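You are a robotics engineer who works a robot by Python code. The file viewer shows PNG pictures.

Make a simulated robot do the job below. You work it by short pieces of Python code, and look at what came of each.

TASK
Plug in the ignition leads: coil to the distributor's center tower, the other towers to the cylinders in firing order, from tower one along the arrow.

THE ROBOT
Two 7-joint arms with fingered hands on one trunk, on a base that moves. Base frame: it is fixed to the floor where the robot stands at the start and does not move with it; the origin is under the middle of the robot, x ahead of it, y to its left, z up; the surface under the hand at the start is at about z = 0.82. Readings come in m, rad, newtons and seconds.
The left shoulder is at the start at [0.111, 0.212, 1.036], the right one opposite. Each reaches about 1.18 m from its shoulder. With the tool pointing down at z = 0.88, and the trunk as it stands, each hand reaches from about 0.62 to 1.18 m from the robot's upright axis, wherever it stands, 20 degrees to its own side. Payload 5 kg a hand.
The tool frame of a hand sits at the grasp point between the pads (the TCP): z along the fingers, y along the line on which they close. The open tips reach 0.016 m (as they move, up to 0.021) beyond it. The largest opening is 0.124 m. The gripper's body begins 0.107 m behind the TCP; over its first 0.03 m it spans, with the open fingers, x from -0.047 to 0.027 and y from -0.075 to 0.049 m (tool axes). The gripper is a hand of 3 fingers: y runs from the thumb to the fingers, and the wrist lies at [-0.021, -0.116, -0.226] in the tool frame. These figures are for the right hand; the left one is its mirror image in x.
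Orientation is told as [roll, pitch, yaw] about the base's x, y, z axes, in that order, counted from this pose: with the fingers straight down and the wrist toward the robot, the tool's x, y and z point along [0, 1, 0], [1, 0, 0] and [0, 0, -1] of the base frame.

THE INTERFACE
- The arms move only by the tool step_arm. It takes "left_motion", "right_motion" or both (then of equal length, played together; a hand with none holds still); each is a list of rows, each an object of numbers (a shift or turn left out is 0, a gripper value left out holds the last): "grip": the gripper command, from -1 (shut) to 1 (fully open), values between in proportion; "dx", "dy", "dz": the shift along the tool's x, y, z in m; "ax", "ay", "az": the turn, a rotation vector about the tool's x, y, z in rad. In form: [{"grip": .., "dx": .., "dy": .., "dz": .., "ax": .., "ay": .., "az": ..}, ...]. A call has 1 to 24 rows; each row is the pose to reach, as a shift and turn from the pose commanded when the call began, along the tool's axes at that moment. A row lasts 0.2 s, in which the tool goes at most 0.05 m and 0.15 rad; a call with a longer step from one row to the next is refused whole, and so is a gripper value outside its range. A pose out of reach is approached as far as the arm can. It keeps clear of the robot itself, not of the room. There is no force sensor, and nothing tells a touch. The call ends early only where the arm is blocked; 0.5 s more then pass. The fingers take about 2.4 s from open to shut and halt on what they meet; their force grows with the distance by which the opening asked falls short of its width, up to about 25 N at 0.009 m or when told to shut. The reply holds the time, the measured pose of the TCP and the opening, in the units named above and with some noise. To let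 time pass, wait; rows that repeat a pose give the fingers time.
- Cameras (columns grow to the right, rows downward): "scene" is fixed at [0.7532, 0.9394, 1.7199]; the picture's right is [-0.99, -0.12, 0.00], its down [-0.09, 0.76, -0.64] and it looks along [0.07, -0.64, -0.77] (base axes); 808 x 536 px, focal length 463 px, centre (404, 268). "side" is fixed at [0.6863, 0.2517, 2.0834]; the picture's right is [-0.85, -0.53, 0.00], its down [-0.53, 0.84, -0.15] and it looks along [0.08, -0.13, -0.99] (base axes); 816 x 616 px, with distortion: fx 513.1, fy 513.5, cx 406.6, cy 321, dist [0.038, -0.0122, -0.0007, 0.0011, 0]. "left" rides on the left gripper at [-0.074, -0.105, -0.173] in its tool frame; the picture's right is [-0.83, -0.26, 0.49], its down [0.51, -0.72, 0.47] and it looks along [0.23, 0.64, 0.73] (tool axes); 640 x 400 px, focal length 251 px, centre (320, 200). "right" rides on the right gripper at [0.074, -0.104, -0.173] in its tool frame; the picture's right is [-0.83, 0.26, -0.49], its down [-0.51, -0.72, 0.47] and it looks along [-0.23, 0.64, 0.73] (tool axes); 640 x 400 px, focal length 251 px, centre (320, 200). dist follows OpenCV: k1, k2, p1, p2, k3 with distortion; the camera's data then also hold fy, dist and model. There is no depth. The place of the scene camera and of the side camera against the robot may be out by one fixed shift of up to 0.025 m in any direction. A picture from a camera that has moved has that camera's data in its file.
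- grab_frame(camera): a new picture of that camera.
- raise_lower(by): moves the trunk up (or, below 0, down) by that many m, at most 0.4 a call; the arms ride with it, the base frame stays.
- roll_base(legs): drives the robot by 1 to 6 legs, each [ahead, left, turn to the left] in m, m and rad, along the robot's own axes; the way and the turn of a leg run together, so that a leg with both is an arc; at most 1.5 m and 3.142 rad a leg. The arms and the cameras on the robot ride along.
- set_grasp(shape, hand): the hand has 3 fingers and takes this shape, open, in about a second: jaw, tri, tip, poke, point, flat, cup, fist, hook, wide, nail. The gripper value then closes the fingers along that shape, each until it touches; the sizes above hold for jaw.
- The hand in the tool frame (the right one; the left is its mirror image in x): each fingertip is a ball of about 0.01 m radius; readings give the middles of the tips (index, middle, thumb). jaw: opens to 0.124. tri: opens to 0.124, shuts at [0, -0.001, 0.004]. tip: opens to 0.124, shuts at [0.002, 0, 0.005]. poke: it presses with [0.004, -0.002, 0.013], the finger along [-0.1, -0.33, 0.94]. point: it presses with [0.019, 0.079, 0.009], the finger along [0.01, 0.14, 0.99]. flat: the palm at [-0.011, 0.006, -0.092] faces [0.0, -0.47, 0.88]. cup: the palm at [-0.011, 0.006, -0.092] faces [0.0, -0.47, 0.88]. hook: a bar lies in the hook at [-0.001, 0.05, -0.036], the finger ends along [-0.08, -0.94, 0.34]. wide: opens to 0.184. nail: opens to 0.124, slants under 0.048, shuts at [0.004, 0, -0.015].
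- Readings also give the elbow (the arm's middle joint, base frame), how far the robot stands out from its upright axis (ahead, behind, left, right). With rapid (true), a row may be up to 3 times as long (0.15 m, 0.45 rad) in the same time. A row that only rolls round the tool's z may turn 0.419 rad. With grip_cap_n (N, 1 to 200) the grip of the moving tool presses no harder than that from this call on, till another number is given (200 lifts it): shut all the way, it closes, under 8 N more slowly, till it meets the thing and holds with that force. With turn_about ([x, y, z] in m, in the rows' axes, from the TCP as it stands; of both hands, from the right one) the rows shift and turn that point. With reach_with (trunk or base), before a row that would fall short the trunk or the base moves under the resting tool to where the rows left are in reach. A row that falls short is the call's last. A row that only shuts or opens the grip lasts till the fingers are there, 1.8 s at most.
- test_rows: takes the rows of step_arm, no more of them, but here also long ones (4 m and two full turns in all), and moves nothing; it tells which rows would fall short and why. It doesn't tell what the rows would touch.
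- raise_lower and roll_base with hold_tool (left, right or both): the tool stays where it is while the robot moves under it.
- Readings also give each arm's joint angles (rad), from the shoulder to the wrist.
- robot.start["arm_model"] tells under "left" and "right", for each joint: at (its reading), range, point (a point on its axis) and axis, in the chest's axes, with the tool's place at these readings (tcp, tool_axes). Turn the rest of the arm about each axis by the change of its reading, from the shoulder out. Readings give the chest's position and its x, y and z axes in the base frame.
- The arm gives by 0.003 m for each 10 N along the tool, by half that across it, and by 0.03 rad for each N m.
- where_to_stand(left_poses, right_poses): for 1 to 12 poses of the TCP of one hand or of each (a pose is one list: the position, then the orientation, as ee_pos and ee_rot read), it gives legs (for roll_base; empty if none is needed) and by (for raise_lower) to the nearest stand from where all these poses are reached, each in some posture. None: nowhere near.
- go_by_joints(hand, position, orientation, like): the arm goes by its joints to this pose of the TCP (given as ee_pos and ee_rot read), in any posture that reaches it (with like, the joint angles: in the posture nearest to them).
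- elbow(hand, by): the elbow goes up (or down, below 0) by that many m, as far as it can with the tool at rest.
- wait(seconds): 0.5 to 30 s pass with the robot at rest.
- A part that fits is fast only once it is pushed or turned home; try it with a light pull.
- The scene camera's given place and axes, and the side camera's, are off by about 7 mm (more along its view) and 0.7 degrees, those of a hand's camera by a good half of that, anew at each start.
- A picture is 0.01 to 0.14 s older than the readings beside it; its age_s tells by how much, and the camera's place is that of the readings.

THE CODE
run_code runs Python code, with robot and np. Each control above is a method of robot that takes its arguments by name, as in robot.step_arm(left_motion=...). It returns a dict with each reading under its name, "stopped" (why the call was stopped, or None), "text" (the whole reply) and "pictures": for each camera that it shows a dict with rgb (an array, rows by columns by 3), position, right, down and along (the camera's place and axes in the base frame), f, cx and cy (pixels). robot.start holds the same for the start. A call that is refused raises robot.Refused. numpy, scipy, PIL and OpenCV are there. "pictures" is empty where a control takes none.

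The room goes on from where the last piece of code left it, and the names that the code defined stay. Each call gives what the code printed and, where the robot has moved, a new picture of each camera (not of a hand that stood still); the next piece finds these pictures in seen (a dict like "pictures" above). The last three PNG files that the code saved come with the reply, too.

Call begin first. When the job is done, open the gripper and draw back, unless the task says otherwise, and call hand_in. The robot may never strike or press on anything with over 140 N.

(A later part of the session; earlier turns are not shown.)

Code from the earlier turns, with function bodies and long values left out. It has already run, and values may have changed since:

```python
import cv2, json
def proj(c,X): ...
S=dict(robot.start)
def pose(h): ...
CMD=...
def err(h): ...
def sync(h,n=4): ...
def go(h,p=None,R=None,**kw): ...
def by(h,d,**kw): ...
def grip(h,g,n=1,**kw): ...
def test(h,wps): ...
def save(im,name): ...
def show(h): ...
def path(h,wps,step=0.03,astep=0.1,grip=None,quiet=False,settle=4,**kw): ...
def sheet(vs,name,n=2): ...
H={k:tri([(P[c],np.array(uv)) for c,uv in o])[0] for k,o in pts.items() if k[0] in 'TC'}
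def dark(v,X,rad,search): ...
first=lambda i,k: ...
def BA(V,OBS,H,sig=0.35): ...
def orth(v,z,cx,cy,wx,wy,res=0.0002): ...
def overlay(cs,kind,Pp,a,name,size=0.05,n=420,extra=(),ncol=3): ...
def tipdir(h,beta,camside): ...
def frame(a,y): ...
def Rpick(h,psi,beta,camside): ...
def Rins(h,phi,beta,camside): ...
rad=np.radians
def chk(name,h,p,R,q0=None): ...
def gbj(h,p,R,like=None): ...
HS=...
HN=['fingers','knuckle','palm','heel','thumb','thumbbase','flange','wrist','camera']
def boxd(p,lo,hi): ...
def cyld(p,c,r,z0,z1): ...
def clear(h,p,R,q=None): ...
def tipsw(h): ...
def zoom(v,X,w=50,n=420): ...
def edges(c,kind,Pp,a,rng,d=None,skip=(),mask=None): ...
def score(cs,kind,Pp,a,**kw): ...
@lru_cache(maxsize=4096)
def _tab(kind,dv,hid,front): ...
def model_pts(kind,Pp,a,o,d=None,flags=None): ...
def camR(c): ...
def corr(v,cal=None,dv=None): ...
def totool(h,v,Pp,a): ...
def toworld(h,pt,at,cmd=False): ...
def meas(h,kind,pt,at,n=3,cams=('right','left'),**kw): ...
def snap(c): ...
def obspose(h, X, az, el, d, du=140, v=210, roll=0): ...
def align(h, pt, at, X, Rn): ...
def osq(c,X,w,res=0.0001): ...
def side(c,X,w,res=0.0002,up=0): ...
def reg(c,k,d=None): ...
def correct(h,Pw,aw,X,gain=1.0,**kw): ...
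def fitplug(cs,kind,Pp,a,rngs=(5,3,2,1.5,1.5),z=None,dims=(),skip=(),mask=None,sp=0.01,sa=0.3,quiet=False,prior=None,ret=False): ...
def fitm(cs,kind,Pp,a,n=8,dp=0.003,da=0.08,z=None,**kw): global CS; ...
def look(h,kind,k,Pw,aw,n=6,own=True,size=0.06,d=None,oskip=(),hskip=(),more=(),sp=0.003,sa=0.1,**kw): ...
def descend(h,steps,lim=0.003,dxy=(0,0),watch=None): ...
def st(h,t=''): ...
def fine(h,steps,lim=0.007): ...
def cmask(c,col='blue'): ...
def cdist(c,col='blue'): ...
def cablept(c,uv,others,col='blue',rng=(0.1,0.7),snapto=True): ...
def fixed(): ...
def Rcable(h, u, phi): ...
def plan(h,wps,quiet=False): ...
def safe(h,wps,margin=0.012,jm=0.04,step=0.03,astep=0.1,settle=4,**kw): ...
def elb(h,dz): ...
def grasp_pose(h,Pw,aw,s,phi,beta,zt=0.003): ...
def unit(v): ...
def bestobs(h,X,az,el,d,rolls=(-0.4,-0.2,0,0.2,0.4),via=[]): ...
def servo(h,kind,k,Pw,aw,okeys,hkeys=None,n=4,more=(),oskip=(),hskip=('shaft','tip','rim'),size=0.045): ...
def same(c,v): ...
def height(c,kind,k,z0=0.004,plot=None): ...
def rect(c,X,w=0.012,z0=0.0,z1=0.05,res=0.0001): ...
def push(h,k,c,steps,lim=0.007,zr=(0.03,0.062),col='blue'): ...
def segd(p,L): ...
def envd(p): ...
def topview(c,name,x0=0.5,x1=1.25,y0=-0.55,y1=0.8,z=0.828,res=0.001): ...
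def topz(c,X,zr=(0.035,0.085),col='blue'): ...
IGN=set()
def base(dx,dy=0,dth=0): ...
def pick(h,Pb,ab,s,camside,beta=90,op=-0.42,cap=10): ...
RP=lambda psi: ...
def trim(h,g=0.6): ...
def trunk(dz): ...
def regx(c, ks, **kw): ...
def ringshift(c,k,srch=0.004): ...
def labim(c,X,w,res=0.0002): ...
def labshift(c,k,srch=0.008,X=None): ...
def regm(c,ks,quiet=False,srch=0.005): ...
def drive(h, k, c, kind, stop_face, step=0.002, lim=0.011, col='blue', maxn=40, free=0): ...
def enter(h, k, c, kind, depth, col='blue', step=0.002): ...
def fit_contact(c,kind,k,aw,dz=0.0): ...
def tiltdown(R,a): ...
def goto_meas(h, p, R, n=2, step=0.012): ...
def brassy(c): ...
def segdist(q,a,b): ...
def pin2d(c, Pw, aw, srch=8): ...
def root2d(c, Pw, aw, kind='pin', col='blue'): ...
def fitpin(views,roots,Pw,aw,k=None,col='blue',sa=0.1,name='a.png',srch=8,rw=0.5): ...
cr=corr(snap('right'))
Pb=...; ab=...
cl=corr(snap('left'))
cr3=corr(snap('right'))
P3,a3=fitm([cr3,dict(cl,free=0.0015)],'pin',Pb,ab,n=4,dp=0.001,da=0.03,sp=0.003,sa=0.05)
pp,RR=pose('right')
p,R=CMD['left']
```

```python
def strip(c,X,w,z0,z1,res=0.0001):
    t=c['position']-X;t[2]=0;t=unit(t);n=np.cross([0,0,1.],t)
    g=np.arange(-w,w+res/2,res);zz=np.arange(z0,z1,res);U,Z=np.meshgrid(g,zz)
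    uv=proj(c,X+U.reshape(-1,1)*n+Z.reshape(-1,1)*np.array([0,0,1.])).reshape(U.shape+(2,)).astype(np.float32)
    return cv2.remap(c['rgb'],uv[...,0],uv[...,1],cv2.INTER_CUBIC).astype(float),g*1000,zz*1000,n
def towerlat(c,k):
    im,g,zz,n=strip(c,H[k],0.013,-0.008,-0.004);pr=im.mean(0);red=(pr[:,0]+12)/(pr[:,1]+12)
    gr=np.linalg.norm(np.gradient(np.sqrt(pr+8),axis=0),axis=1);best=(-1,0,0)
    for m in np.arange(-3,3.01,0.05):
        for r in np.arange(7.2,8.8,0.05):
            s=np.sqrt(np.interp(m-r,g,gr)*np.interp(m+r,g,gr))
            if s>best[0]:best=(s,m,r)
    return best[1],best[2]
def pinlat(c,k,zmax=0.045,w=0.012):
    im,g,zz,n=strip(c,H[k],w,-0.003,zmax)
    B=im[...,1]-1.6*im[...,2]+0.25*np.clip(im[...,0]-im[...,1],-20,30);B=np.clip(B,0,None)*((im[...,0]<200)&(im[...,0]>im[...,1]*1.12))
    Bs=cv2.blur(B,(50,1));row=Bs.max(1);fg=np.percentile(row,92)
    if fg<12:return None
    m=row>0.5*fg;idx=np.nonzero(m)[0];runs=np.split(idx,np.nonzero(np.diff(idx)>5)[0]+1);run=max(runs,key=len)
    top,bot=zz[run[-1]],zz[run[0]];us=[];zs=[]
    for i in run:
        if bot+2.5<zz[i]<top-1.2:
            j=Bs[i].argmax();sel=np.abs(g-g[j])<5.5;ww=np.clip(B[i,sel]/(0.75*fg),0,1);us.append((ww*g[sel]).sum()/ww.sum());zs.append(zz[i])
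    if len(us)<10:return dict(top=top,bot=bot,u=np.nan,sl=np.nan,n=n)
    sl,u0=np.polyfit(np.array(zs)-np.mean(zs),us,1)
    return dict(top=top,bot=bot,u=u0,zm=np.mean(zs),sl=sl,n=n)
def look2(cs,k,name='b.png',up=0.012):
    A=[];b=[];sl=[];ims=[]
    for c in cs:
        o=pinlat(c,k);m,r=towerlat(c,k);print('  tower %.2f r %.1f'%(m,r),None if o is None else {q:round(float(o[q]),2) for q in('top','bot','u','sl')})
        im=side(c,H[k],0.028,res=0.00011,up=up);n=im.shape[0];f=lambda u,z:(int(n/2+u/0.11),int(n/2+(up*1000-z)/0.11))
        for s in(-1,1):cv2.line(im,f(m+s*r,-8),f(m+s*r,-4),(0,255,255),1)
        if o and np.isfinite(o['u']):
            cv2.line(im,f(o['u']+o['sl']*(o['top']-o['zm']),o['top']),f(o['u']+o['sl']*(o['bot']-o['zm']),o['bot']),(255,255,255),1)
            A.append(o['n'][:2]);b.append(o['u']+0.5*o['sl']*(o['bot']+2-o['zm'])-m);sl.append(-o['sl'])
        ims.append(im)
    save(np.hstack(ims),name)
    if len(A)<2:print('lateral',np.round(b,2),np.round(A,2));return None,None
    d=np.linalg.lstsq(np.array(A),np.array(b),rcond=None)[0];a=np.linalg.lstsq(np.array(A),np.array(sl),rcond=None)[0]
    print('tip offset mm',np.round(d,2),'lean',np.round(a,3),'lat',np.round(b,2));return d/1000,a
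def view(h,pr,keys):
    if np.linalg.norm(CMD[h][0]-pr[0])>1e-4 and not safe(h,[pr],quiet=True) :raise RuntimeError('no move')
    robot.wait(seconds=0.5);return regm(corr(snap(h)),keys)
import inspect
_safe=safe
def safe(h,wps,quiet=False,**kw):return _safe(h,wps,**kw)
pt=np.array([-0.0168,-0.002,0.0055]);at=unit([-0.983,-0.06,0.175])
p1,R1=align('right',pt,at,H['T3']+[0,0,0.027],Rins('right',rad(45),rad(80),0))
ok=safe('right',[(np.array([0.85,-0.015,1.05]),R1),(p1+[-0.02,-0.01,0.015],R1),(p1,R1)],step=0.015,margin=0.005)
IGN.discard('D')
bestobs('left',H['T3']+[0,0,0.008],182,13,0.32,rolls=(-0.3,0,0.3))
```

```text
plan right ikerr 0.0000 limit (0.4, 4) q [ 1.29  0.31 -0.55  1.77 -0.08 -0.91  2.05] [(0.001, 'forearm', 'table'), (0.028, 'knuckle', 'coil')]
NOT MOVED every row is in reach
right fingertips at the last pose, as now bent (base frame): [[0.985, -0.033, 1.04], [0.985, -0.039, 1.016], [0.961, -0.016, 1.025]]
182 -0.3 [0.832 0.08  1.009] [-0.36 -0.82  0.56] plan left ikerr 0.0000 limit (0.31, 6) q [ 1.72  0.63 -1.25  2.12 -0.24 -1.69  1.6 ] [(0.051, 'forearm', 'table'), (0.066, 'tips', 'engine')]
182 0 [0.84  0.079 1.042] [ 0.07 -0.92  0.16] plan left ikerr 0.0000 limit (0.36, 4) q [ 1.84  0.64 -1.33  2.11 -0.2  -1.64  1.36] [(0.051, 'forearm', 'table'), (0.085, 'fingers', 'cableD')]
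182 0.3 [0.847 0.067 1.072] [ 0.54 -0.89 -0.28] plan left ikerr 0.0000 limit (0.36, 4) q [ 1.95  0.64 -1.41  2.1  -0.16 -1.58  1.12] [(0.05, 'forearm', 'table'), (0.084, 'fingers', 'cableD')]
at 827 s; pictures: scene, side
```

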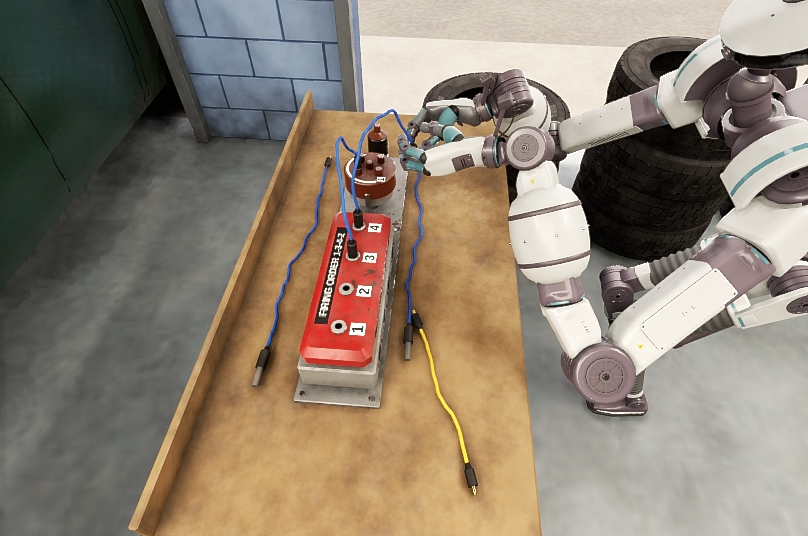

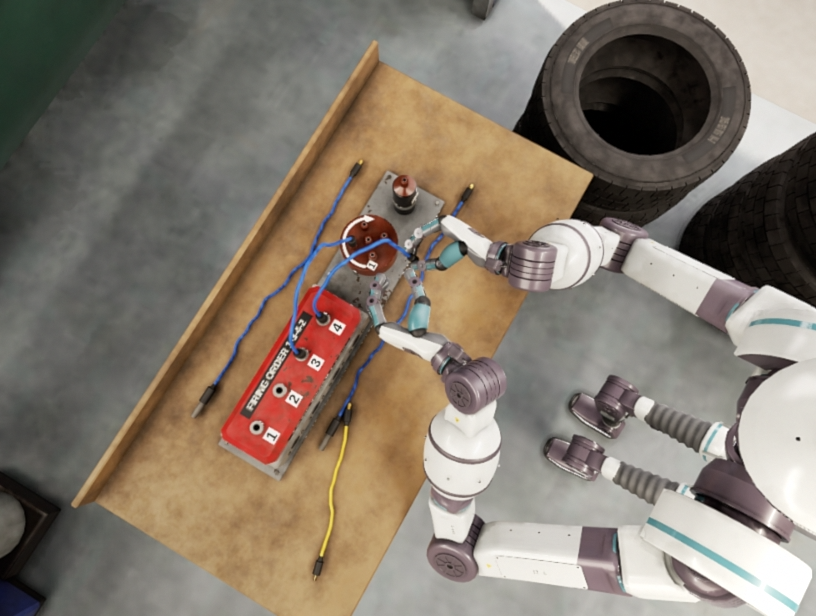

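```python
print(S['right_elbow'])
IGN.add('D')
ok=safe('right',[(np.array([0.85,-0.02,1.05]),R1),(p1+[-0.04,-0.015,0.025],R1)],step=0.015,margin=0.005)
print(S['right_elbow']);elb('right',0.08);print(S['right_elbow'],S['right_joint angles'])
plan('right',[(p1,R1),(p1-[0,0,0.027],R1)])
```

```text
[0.4478, -0.3523, 0.8331]
plan right ikerr 0.0000 limit (0.4, 4) q [ 1.27  0.36 -0.53  1.9  -0.04 -0.99  2.03] [(0.017, 'forearm', 'table'), (0.054, 'knuckle', 'coil')]
right at [ 0.9319 -0.0424  1.0516] err mm [1.8 2.  2.1] rad [-0.001 -0.003  0.   ] gap 0.0105 q [1.274, 0.353, -0.527, 1.899, -0.045, -0.995, 2.032]
[0.42, -0.3614, 0.8031]
elbow None [0.4412, -0.4443, 0.8913] [1.463, 0.565, -0.833, 1.899, -0.049, -1.009, 2.384] [0.9 0.1 2.5]
[0.4412, -0.4443, 0.8913] [1.463, 0.565, -0.833, 1.899, -0.049, -1.009, 2.384]
plan right ikerr 0.0000 limit (0.59, 7) q [ 1.44  0.5  -0.85  1.75 -0.13 -0.9   2.42] [(0.002, 'tips', 'towers'), (0.004, 'knuckle', 'coil')]
at 832 s; pictures: scene, right, side
```

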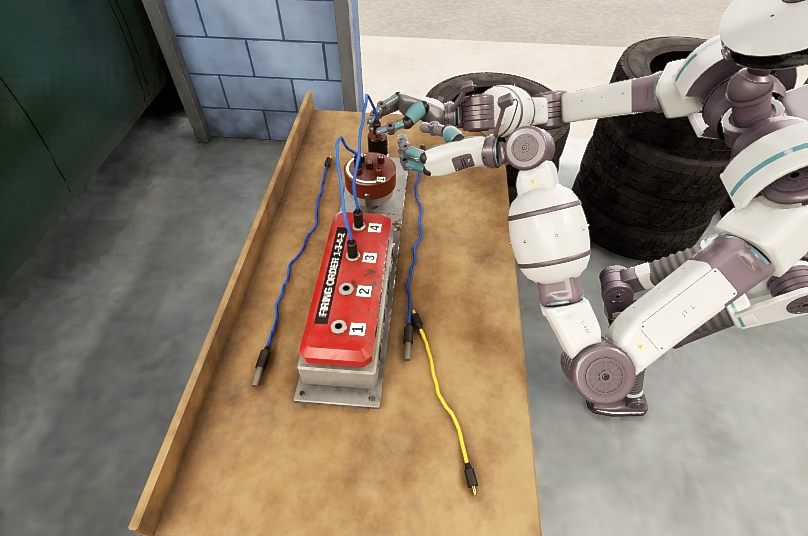

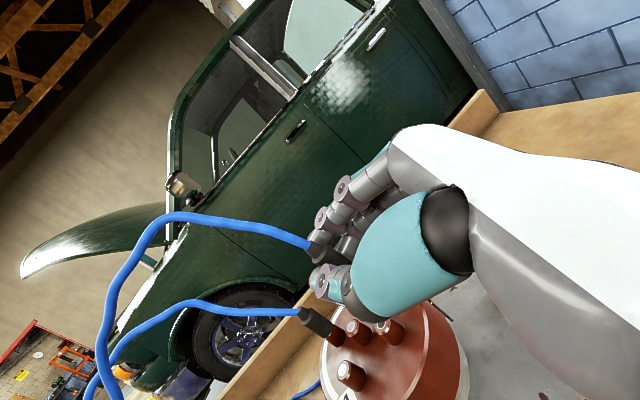

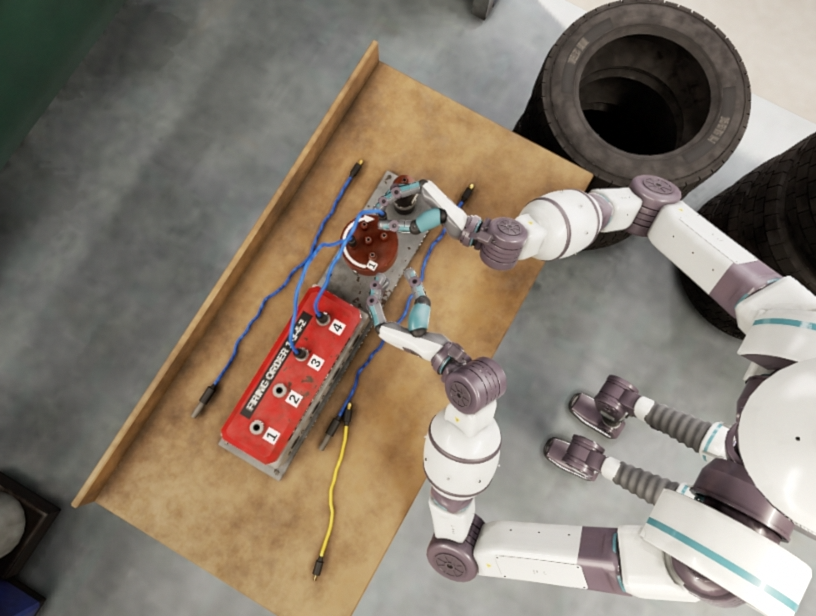

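```python
ok=safe('right',[(p1+[0,0,0.012],R1),(p1,R1)],step=0.012,margin=0.005)
IGN.discard('D')
VA=obspose('left',H['T3']+[0,0,0.008],rad(182),rad(14),0.32,roll=-0.1)
VB=obspose('left',H['T3']+[0,0,0.008],rad(145),rad(17),0.36,roll=0.0)
cB=view('left',VB,['T1','T4','TC','T3'])
cA=view('left',VA,['T1','T4','TC','T3'])
d,a=look2([cA,cB],'T3')
print([x for x in clear('right',*pose('right'),S['right_joint angles']) if x[1]=='forearm'][0])
```

```text
plan right ikerr 0.0000 limit (0.61, 7) q [ 1.47  0.51 -0.85  1.77 -0.09 -0.93  2.39] [(0.028, 'knuckle', 'coil'), (0.029, 'tips', 'towers')]
right at [ 0.97   -0.0305  1.025 ] err mm [-0.1 -1.1  0.5] rad [ 0.    -0.002  0.   ] gap 0.0105 q [1.47, 0.501, -0.843, 1.768, -0.089, -0.927, 2.386]
plan left ikerr 0.0000 limit (0.39, 4) q [ 1.77  0.98 -1.11  1.93  0.36 -0.54  0.97] [(0.023, 'tips', 'cableD'), (0.028, 'fingers', 'cableD')]
left at [0.9005 0.1578 1.0642] err mm [-1.4  1.8  2.1] rad [-0.002 -0.001  0.001] gap 0.0327 q [1.756, 0.976, -1.084, 1.934, 0.38, -0.539, 0.948]
regm left [-0.1 -1.  -0.5 -5.8  0.2 11.8] res px [ 2.1  0.1 -0.3 -0.2  0.1 -0.2 -0.5  0.3]
plan left ikerr 0.0000 limit (0.39, 4) q [ 1.6   0.57 -1.06  2.11 -0.29 -1.62  1.24] [(0.034, 'fingers', 'cableD'), (0.037, 'tips', 'cableD')]
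left at [0.8376 0.0809 1.0348] err mm [-0.5  0.5  1.7] rad [-0.002  0.001 -0.001] gap 0.0327 q [1.599, 0.576, -1.058, 2.119, -0.29, -1.613, 1.243]
regm left [ 0.5 -0.  -0.  -0.2  0.2  1.1] res px [-0.   0.  -0.  -0.   0.2 -0.1 -0.2  0.1]
  tower -0.80 r 8.6 {'top': 27.1, 'bot': 15.4, 'u': 2.83, 'sl': -0.04}
  tower -3.00 r 8.7 {'top': 28.3, 'bot': 17.3, 'u': -1.93, 'sl': 0.01}
tip offset mm [ 3.31 -3.63] lean [ 0.063 -0.035] lat [3.71 1.05]
(0.032, 'forearm', 'table')
at 843 s; pictures: scene, right, left, side, b.png
```

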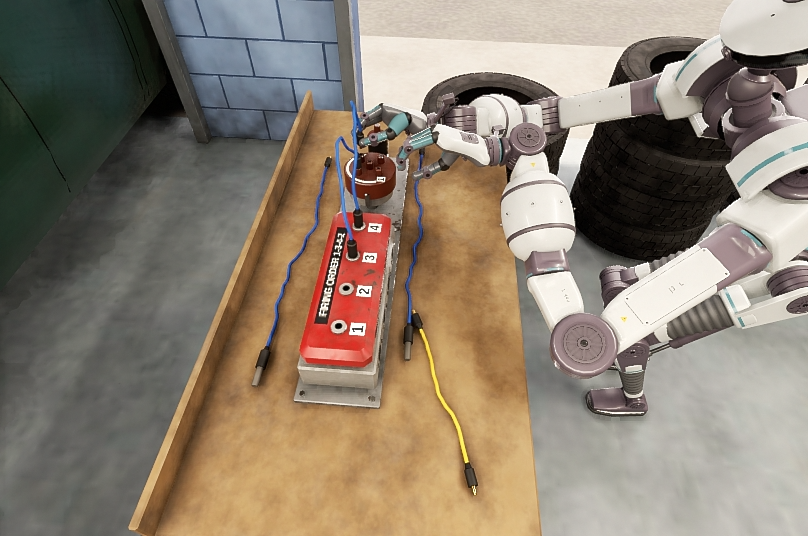

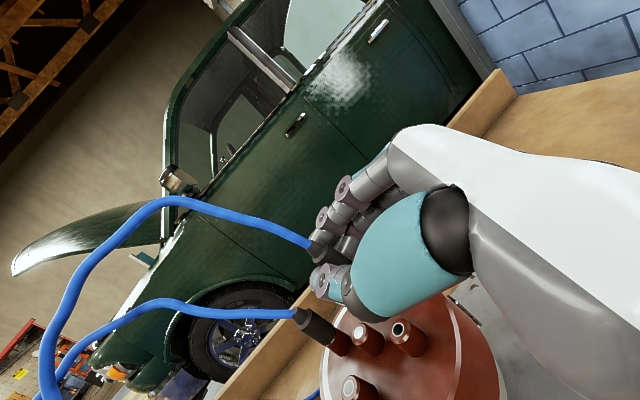

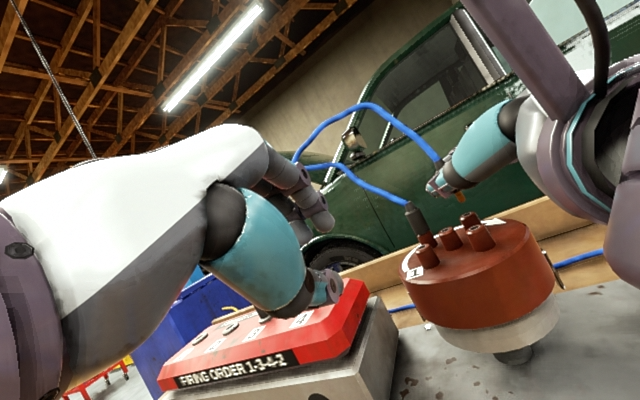

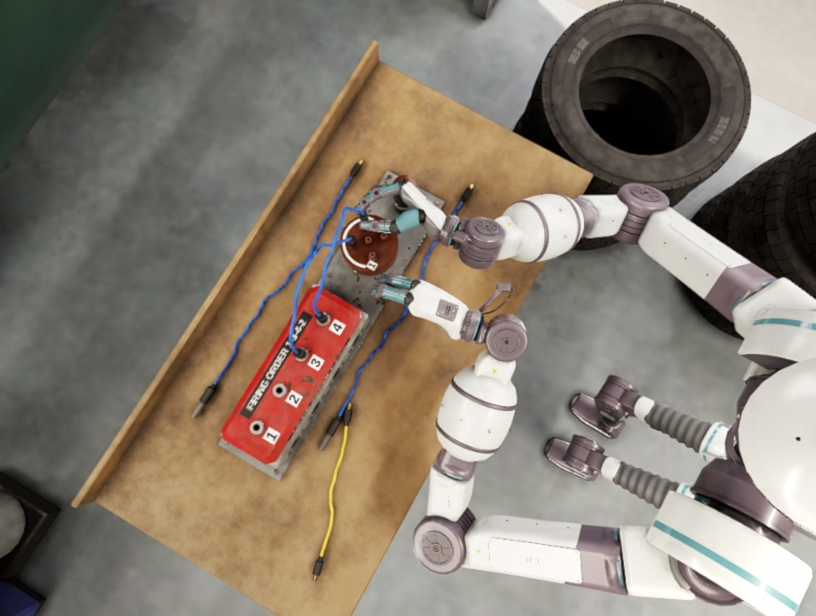

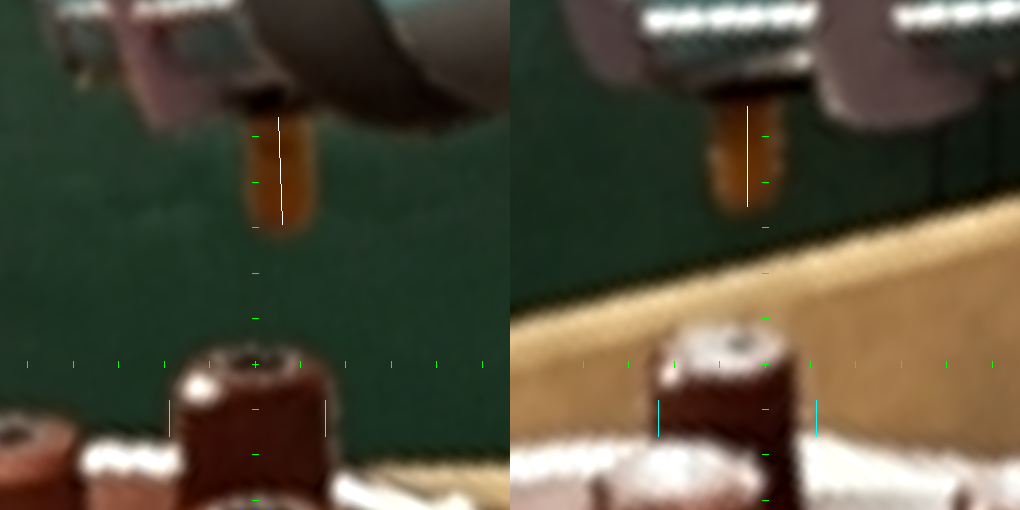

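```python
def towerlat(c,k,z0=-0.0065,z1=-0.0035):
    im,g,zz,n=strip(c,H[k],0.02,z0,z1);pr=im.mean(0);red=np.log((pr[:,0]+10)/(pr[:,1]+10))
    I=lambda y,x:np.interp(x,g,y)
    ms=np.arange(-6,6.01,0.1);sc=[min(I(red,m-6)-I(red,m-10.3),I(red,m+6)-I(red,m+10.3))+0.3*(I(red,m-6)-I(red,m-10.3)+I(red,m+6)-I(red,m+10.3)) for m in ms];m=ms[int(np.argmax(sc))]
    E=[m-8.2,m+8.2]
    for it in range(3):
        for j,s in enumerate((-1,1)):
            col=lambda x:np.array([I(pr[:,q],x) for q in range(3)])
            fg=(col(E[j]-s*2.2)+col(E[j]-s*2.8))/2;bg=(col(E[j]+s*2.2)+col(E[j]+s*2.8))/2
            xs=np.arange(-2.5,2.51,0.1);al=np.array([np.clip((col(E[j]+s*x)-bg)@(fg-bg)/((fg-bg)@(fg-bg)+1e-6),0,1) for x in xs])
            E[j]+=s*(al.mean()*5.1-2.55)
    return (E[0]+E[1])/2,(E[1]-E[0])/2
d,a=look2([cA,cB],'T3')
```

```text
tower -0.64 r 8.2 {'top': 27.1, 'bot': 15.4, 'u': 2.83, 'sl': -0.04}
  tower -4.46 r 7.9 {'top': 28.3, 'bot': 17.3, 'u': -1.93, 'sl': 0.01}
tip offset mm [ 0.66 -3.53] lean [ 0.063 -0.035] lat [3.55 2.51]
at 843 s; pictures: b.png
```

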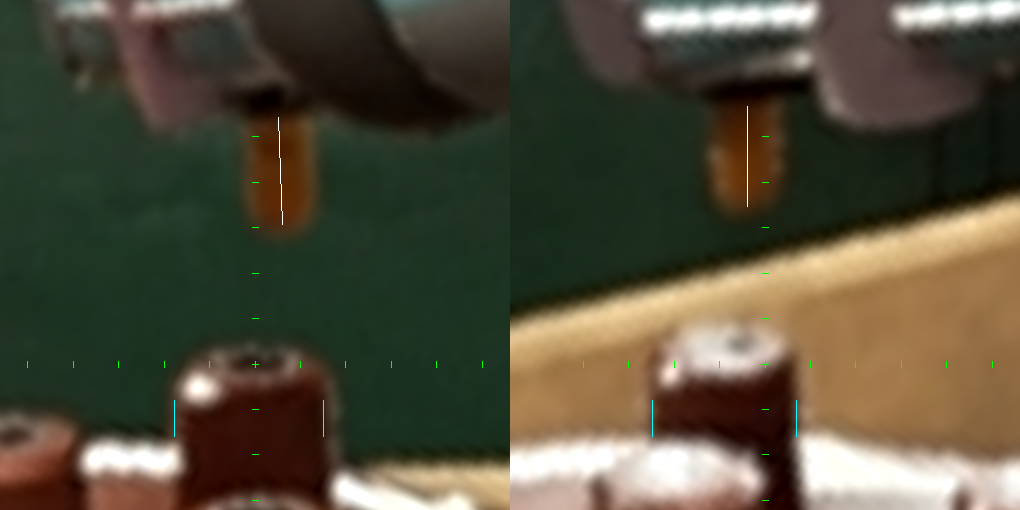

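```python
by('right',[0.0006,0.0028,-0.004],step=0.004,quiet=True);by('right',[0,0,-0.006],step=0.003)
cA=view('left',VA,['T1','T4','TC','T3'])
cB=view('left',VB,['T4','TC','T3'])
d,a=look2([cA,cB],'T3')
```

```text
right at [ 0.9696 -0.0263  1.0154] err mm [-1.1  0.3  0.9] rad [-0.    -0.001 -0.001] gap 0.0106 q [1.463, 0.499, -0.855, 1.759, -0.11, -0.918, 2.405]
regm left [ 0.4  0.  -0.  -0.6  0.2  1.1] res px [-0.   0.1 -0.  -0.1  0.2 -0.1 -0.1  0.1]
plan left ikerr 0.0000 limit (0.42, 4) q [ 1.77  0.98 -1.1   1.93  0.36 -0.54  0.97] [(0.023, 'tips', 'cableD'), (0.028, 'fingers', 'cableD')]
left at [0.8997 0.1576 1.0662] err mm [-2.2  1.6  4.1] rad [0.002 0.001 0.001] gap 0.0327 q [1.763, 0.979, -1.089, 1.937, 0.377, -0.545, 0.951]
regm left [-0.2 -0.5 -0.2 -1.6  0.7 -3.4] res px [-0.1 -0.1 -0.   0.4  0.2 -0.3]
  tower -1.11 r 8.4 {'top': 17.4, 'bot': 6.6, 'u': -0.78, 'sl': -0.02}
  tower 1.07 r 7.5 {'top': 16.6, 'bot': 6.4, 'u': 0.17, 'sl': -0.16}
tip offset mm [ 1.5  -0.32] lean [-0.237 -0.025] lat [ 0.36 -0.61]
at 849 s; pictures: scene, right, left, side, b.png
```

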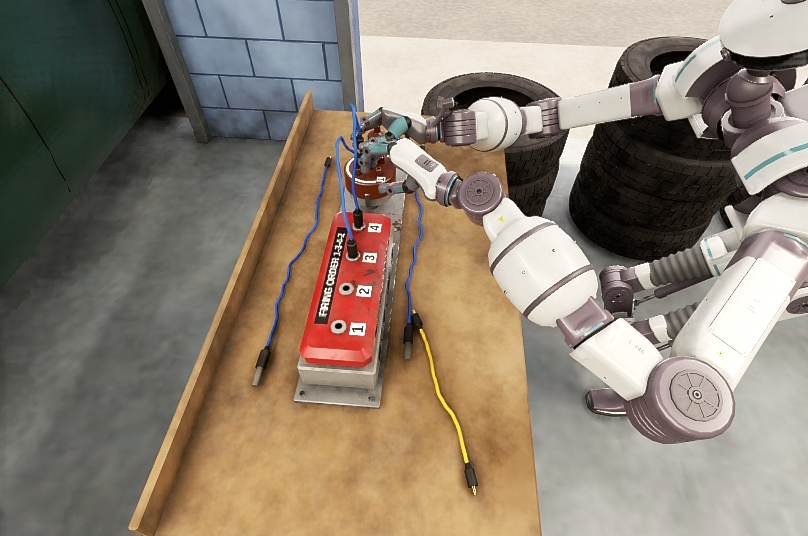

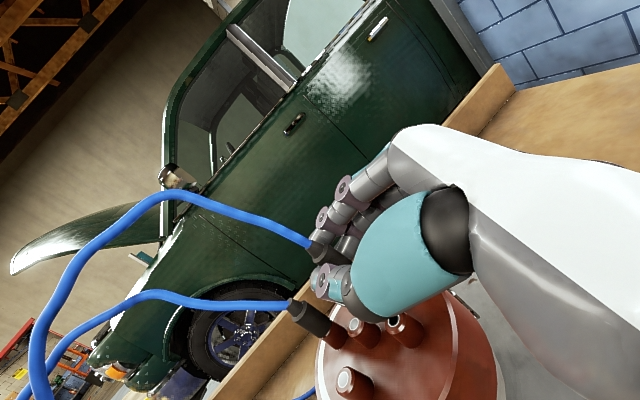

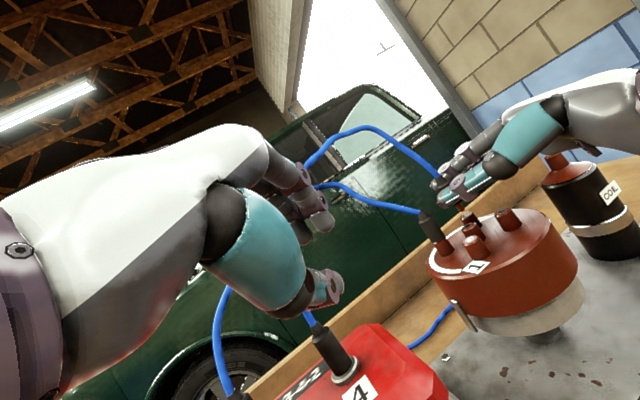

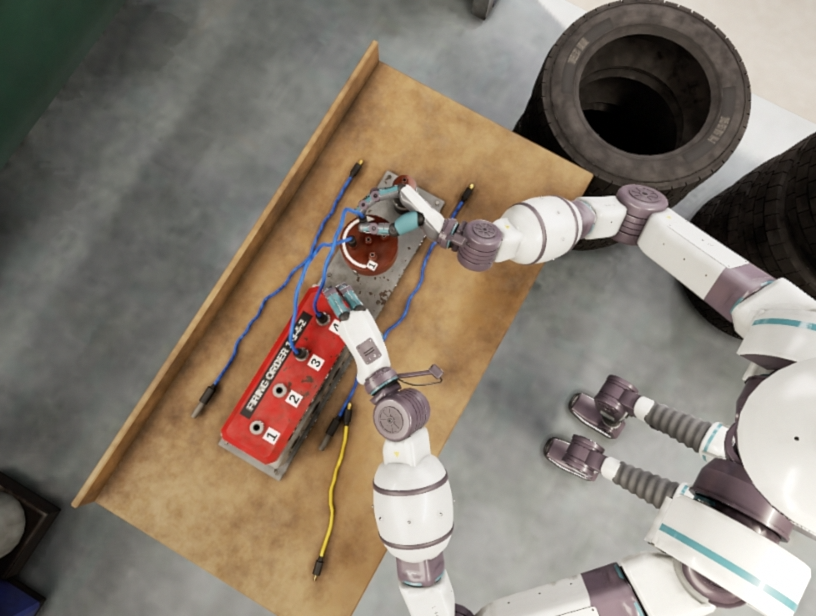

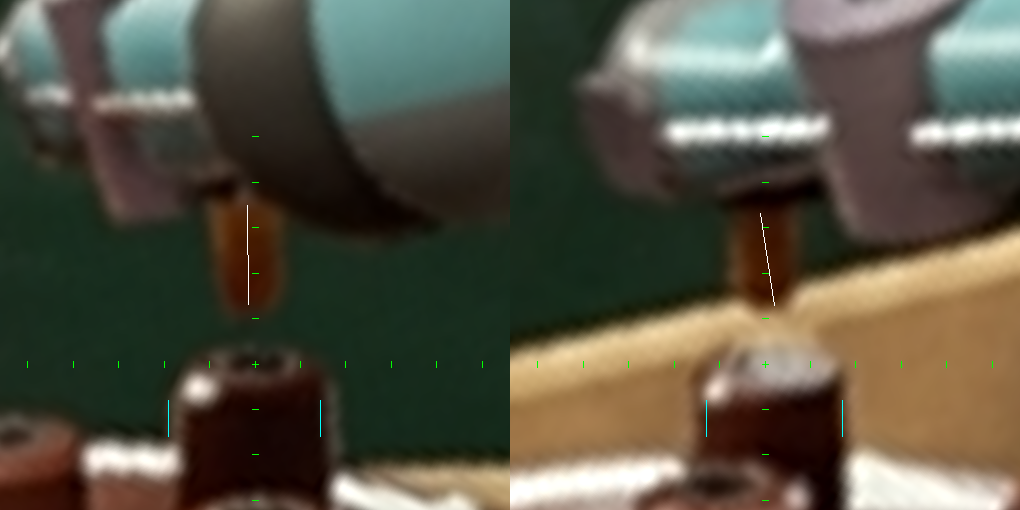

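```python
def drivep(h,k,c,steps,lim,name='b.png',keep=4):
    o='right' if h=='left' else 'left';ims=[]
    for s in steps:
        d=[0,0,-s] if np.isscalar(s) else s
        if not by(h,d,quiet=True,settle=3,step=0.003):break
        e=err(h);cc=same(c,snap(o));q=pinlat(cc,k,zmax=0.025,w=0.008)
        print('cmd %.4f'%CMD[h][0][2],pose(h)[0],np.round(e[0]*1000,1),np.round(e[1],3),None if q is None else 'brass top %.1f u %.1f'%(q['top'],q['u']),'gap',S[h+'_finger_gap'])
        ims.append(side(cc,H[k],0.024,res=0.00013,up=0.008))
        if e[0][2]>lim:break
    save(np.hstack(ims[-keep:]),name)
drivep('right','T3',cB,[[0,-0.0009,-0.002],0.002,0.002,0.002,0.002,0.002],0.004,keep=5)
```

```text
cmd 1.0125 [ 0.9706 -0.0266  1.0142] [-0.1  0.9  1.7] [ 0.001 -0.001  0.   ] brass top 14.6 u 0.6 gap 0.0106
cmd 1.0105 [ 0.9723 -0.0278  1.0147] [ 1.6 -0.3  4.2] [ 0.002 -0.002  0.001] brass top 14.0 u -0.1 gap 0.0106
at 851 s; pictures: scene, right, side, b.png
```

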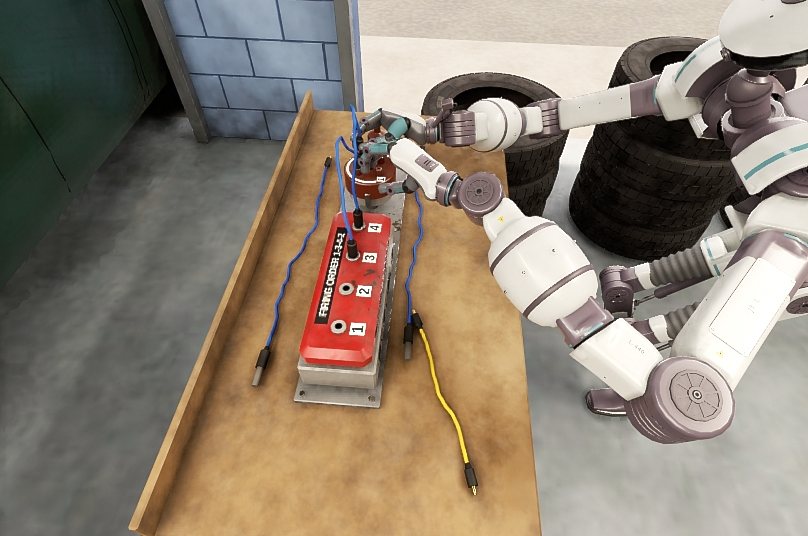

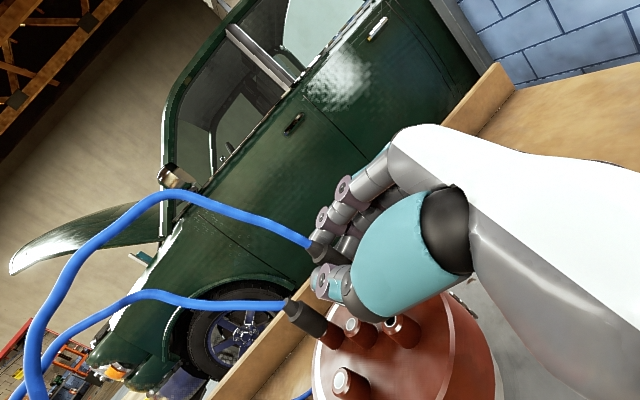

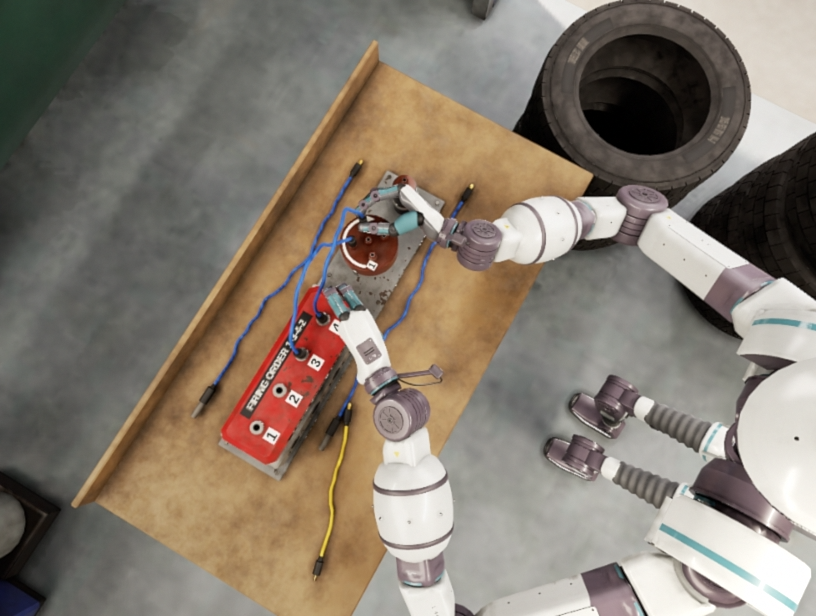

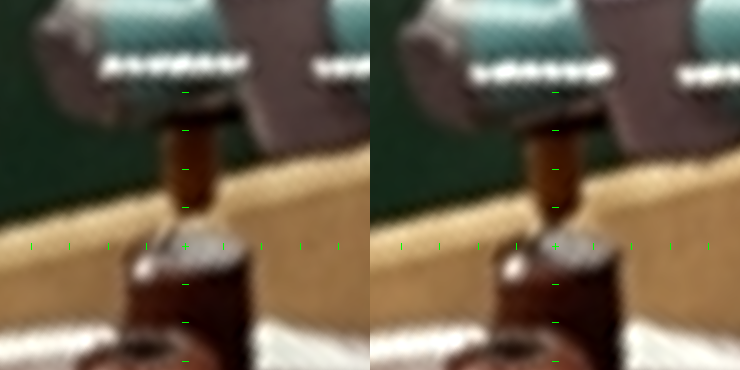

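```python
p,R=pose('right');print('coil top in tool',R.T@(H['CO']-p),'T4',R.T@(H['T4']-p),'TC',R.T@(H['TC']-p));print(HS,HN)
print(clear('right',p,R,S['right_joint angles'])[:5])
c=same(cB,snap('left'));F=fixed()
save(np.hstack([side(c,H['CO'],0.06,res=0.00025,up=0.01),side(F[0],H['CO'],0.06,res=0.00025,up=0.01),zoom(snap('side'),H['CO'],30,480)]),'a.png')
```

```text
coil top in tool [-0.0575  0.0771 -0.1025] T4 [-0.0384 -0.0383 -0.0314] TC [-0.0324 -0.0395  0.0042]
[(0, 0.04, -0.035, 0.026), (-0.005, 0.04, -0.08, 0.033), (-0.008, 0, -0.11, 0.033), (-0.01, -0.04, -0.15, 0.04), (0, -0.04, -0.04, 0.016), (0, -0.055, -0.09, 0.025), (-0.021, -0.08, -0.19, 0.045), (-0.021, -0.116, -0.226, 0.06), (0.074, -0.104, -0.173, 0.028)] ['fingers', 'knuckle', 'palm', 'heel', 'thumb', 'thumbbase', 'flange', 'wrist', 'camera']
[(0.019, 'knuckle', 'coil'), (0.019, 'tips', 'towers'), (0.023, 'thumb', 'towers'), (0.026, 'forearm', 'table'), (0.032, 'fingers', 'towers')]
at 851 s; pictures: a.png
```

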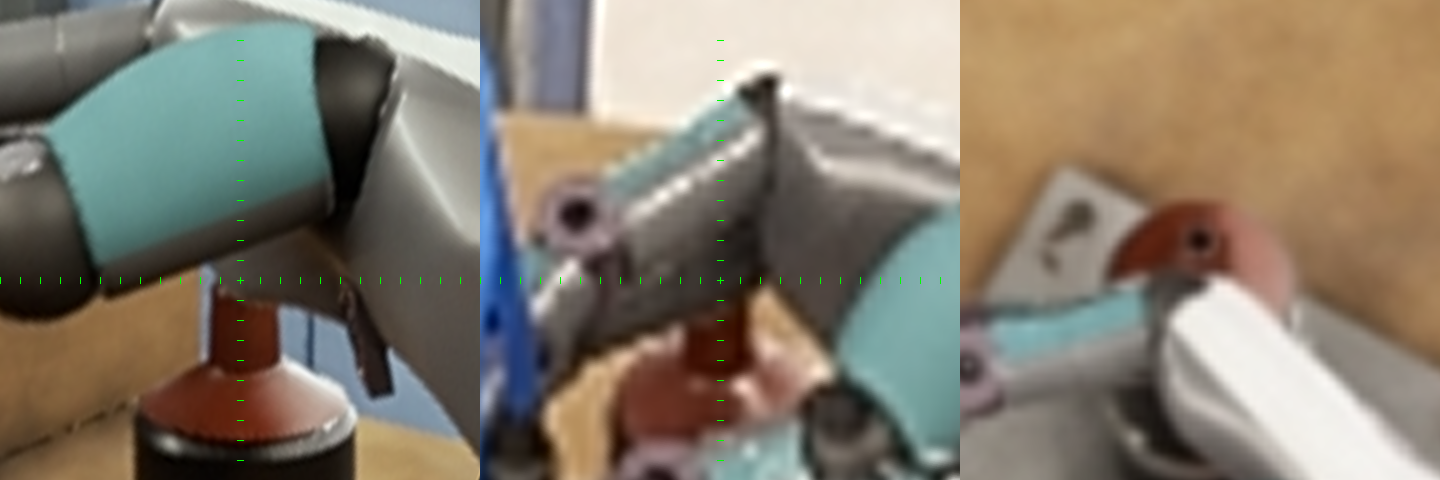

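```python
by('right',[0,0,0.012],step=0.004,quiet=True)
drivep('right','T3',cB,[0.008,0.009],0.0045)
```

```text
cmd 1.0145 [ 0.9736 -0.0271  1.0167] [2.9 0.4 2.2] [ 0.    -0.003  0.001] brass top 16.7 u 0.5 gap 0.01
cmd 1.0055 [ 0.9729 -0.0265  1.0088] [2.2 1.  3.3] [ 0.    -0.004 -0.   ] brass top 10.2 u -0.9 gap 0.0101
at 855 s; pictures: scene, right, side, b.png
```

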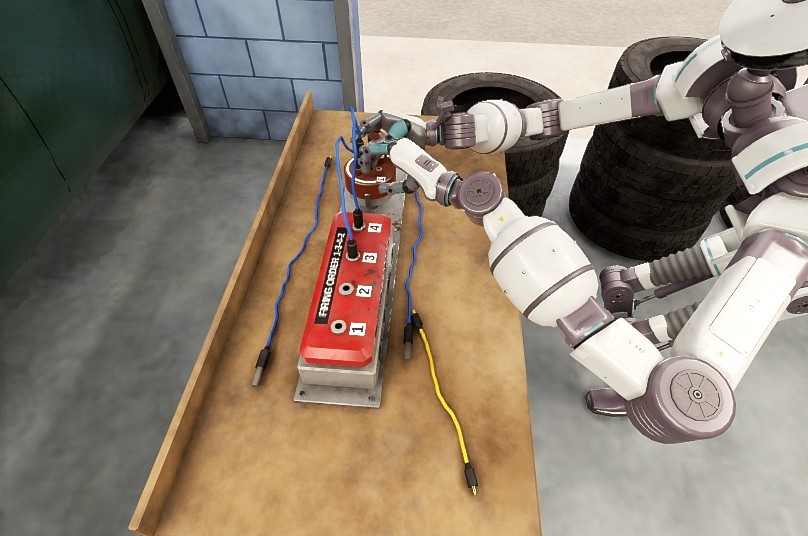

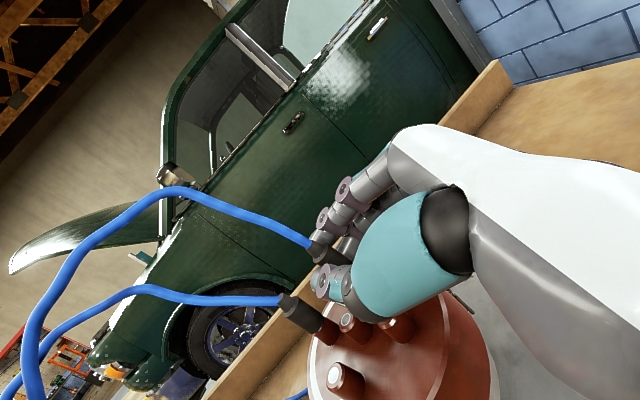

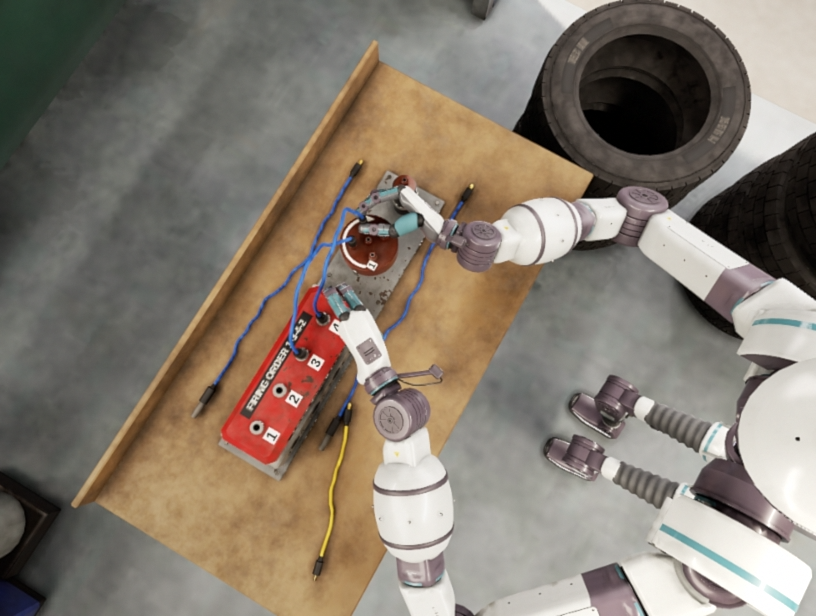

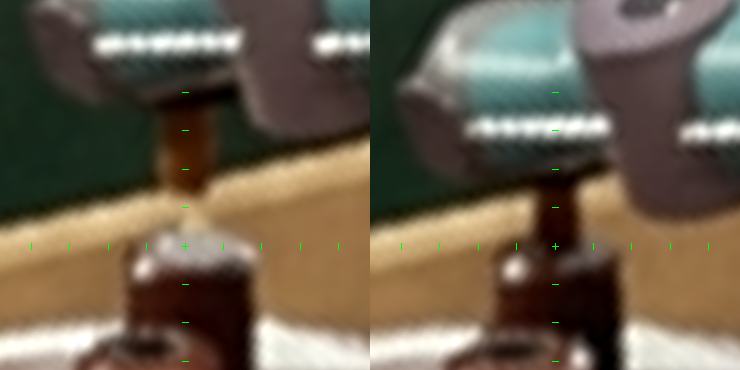

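```python
def track(c,v0,v1,X,w=0.012):
    # vertical shift in mm of the patch round X between two pictures of the resting observer
    a=strip(same(c,v0),X,w,-w,w,res=0.0002)[0].astype(np.float32);b=strip(same(c,v1),X,w+0.004,-w-0.02,w+0.02,res=0.0002)[0].astype(np.float32)
    m=cv2.matchTemplate(b,a,cv2.TM_CCOEFF_NORMED);_,mx,_,loc=cv2.minMaxLoc(m)
    return (loc[0]*0.2-4,loc[1]*0.2-20,mx)
def drivet(h,k,c,steps,lim,zf=0.022,name='b.png',keep=4,ref=None,stop=None,v0=None):
    global V0
    o='right' if h=='left' else 'left';ims=[];V0=v0=snap(o) if v0 is None else v0;z0=CMD[h][0][2];ref=H[k]+[0,0,-0.018] if ref is None else ref
    for s in steps:
        d=[0,0,-s] if np.isscalar(s) else s
        if not by(h,d,quiet=True,settle=3,step=0.003):break
        e=err(h);v=snap(o);u,z,q=track(c,v0,v,H[k]+[0,0,zf]);u0,zr,q0=track(c,v0,v,ref,0.01)
        print('cmd %.1f seen %.1f lat %.1f (q %.2f, ref %.1f %.1f %.2f)'%((CMD[h][0][2]-z0)*1000,z-zr,u-u0,q,u0,zr,q0),'z %.4f'%pose(h)[0][2],np.round(e[0]*1000,1),np.round(e[1],3),'gap',S[h+'_finger_gap'])
        ims.append(side(same(c,v),H[k],0.03,res=0.00016,up=0.012))
        if e[0][2]>lim or (stop is not None and z-zr<stop):break
    save(np.hstack(ims[-keep:]),name)
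drivet('right','T3',cB,[0.002]*8,0.0095,zf=0.024)
```

```text
cmd -2.0 seen -1.2 lat 0.0 (q 0.99, ref -0.2 0.0 0.98) z 1.0054 [1.2 0.4 1.9] [ 0.    -0.004 -0.   ] gap 0.0101
cmd -4.0 seen -3.0 lat 0.4 (q 0.98, ref -0.4 0.0 0.87) z 1.0066 [ 0.  -0.   5.1] [ 0.002 -0.004 -0.   ] gap 0.0103
cmd -6.0 seen -4.4 lat 0.6 (q 0.99, ref -0.2 -0.2 0.98) z 1.0056 [ 0.6 -0.2  6.1] [ 0.002 -0.004 -0.   ] gap 0.0106
cmd -8.0 seen -5.8 lat 0.4 (q 0.98, ref -0.4 -0.2 0.87) z 1.0031 [1.3 0.2 5.6] [ 0.002 -0.004 -0.   ] gap 0.0106
cmd -10.0 seen -6.2 lat 1.0 (q 0.98, ref -0.6 -0.2 0.86) z 1.0027 [ 1.  -0.8  7.2] [ 0.002 -0.006  0.001] gap 0.0106
cmd -12.0 seen -6.6 lat 0.6 (q 0.97, ref -0.6 -0.4 0.84) z 1.0007 [-0.6 -0.2  7.2] [ 0.005 -0.007  0.001] gap 0.011
cmd -14.0 seen -7.0 lat 0.8 (q 0.97, ref -0.6 -0.6 0.83) z 1.0004 [1.  0.1 8.9] [ 0.005 -0.012  0.001] gap 0.011
cmd -16.0 seen -7.8 lat 1.0 (q 0.96, ref -0.8 -0.6 0.83) z 0.9991 [ 0.1 -0.   9.6] [ 0.007 -0.009  0.   ] gap 0.0108
at 863 s; pictures: scene, right, side, b.png
```

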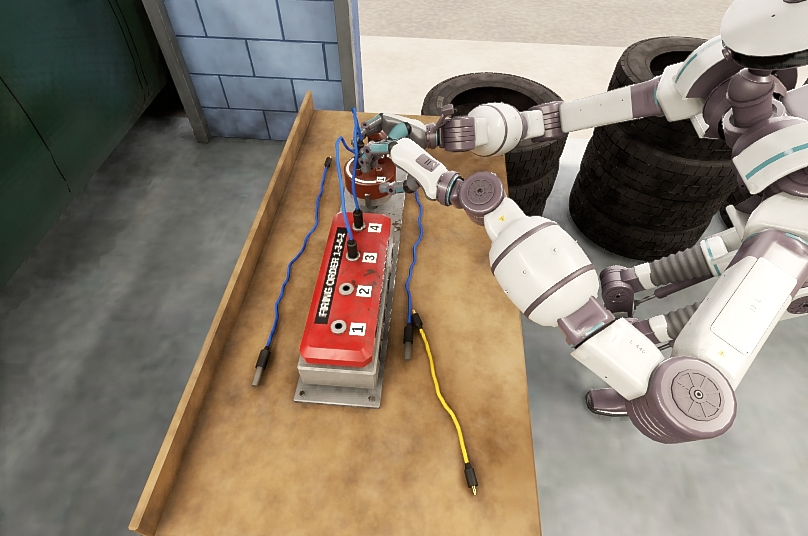

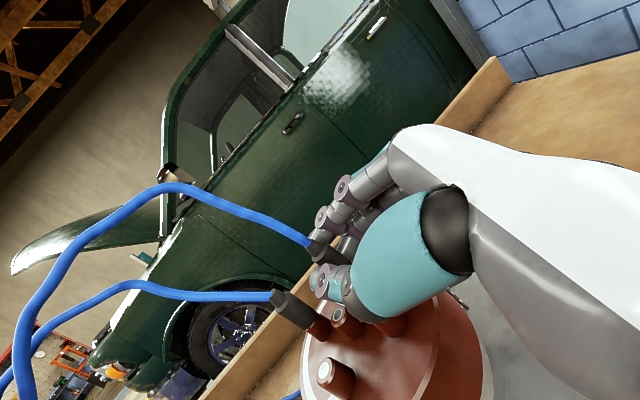

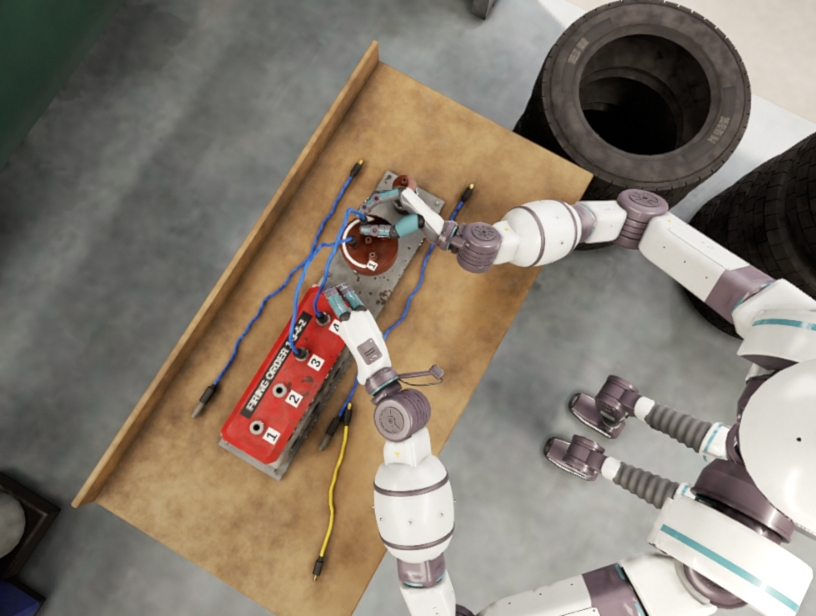

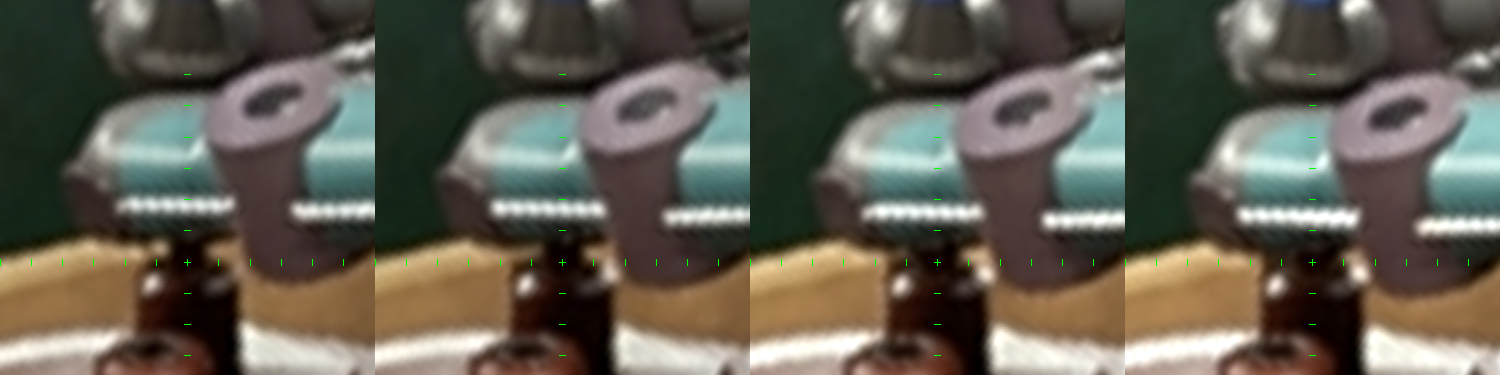

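```python
print('top',topz(same(cB,snap('left')),H['T3'],(0.03,0.055)))
drivet('right','T3',cB,[0.0012]*4,0.011,zf=0.024)
print('top',topz(same(cB,snap('left')),H['T3'],(0.03,0.055)))
```

```text
top 42.3
cmd -1.2 seen -0.4 lat 0.0 (q 0.99, ref 0.0 -0.2 0.99) z 0.9995 [ 0.1  1.2 11.2] [ 0.005 -0.013  0.   ] gap 0.0108
top 41.800000000000004
at 864 s; pictures: scene, side, b.png
```

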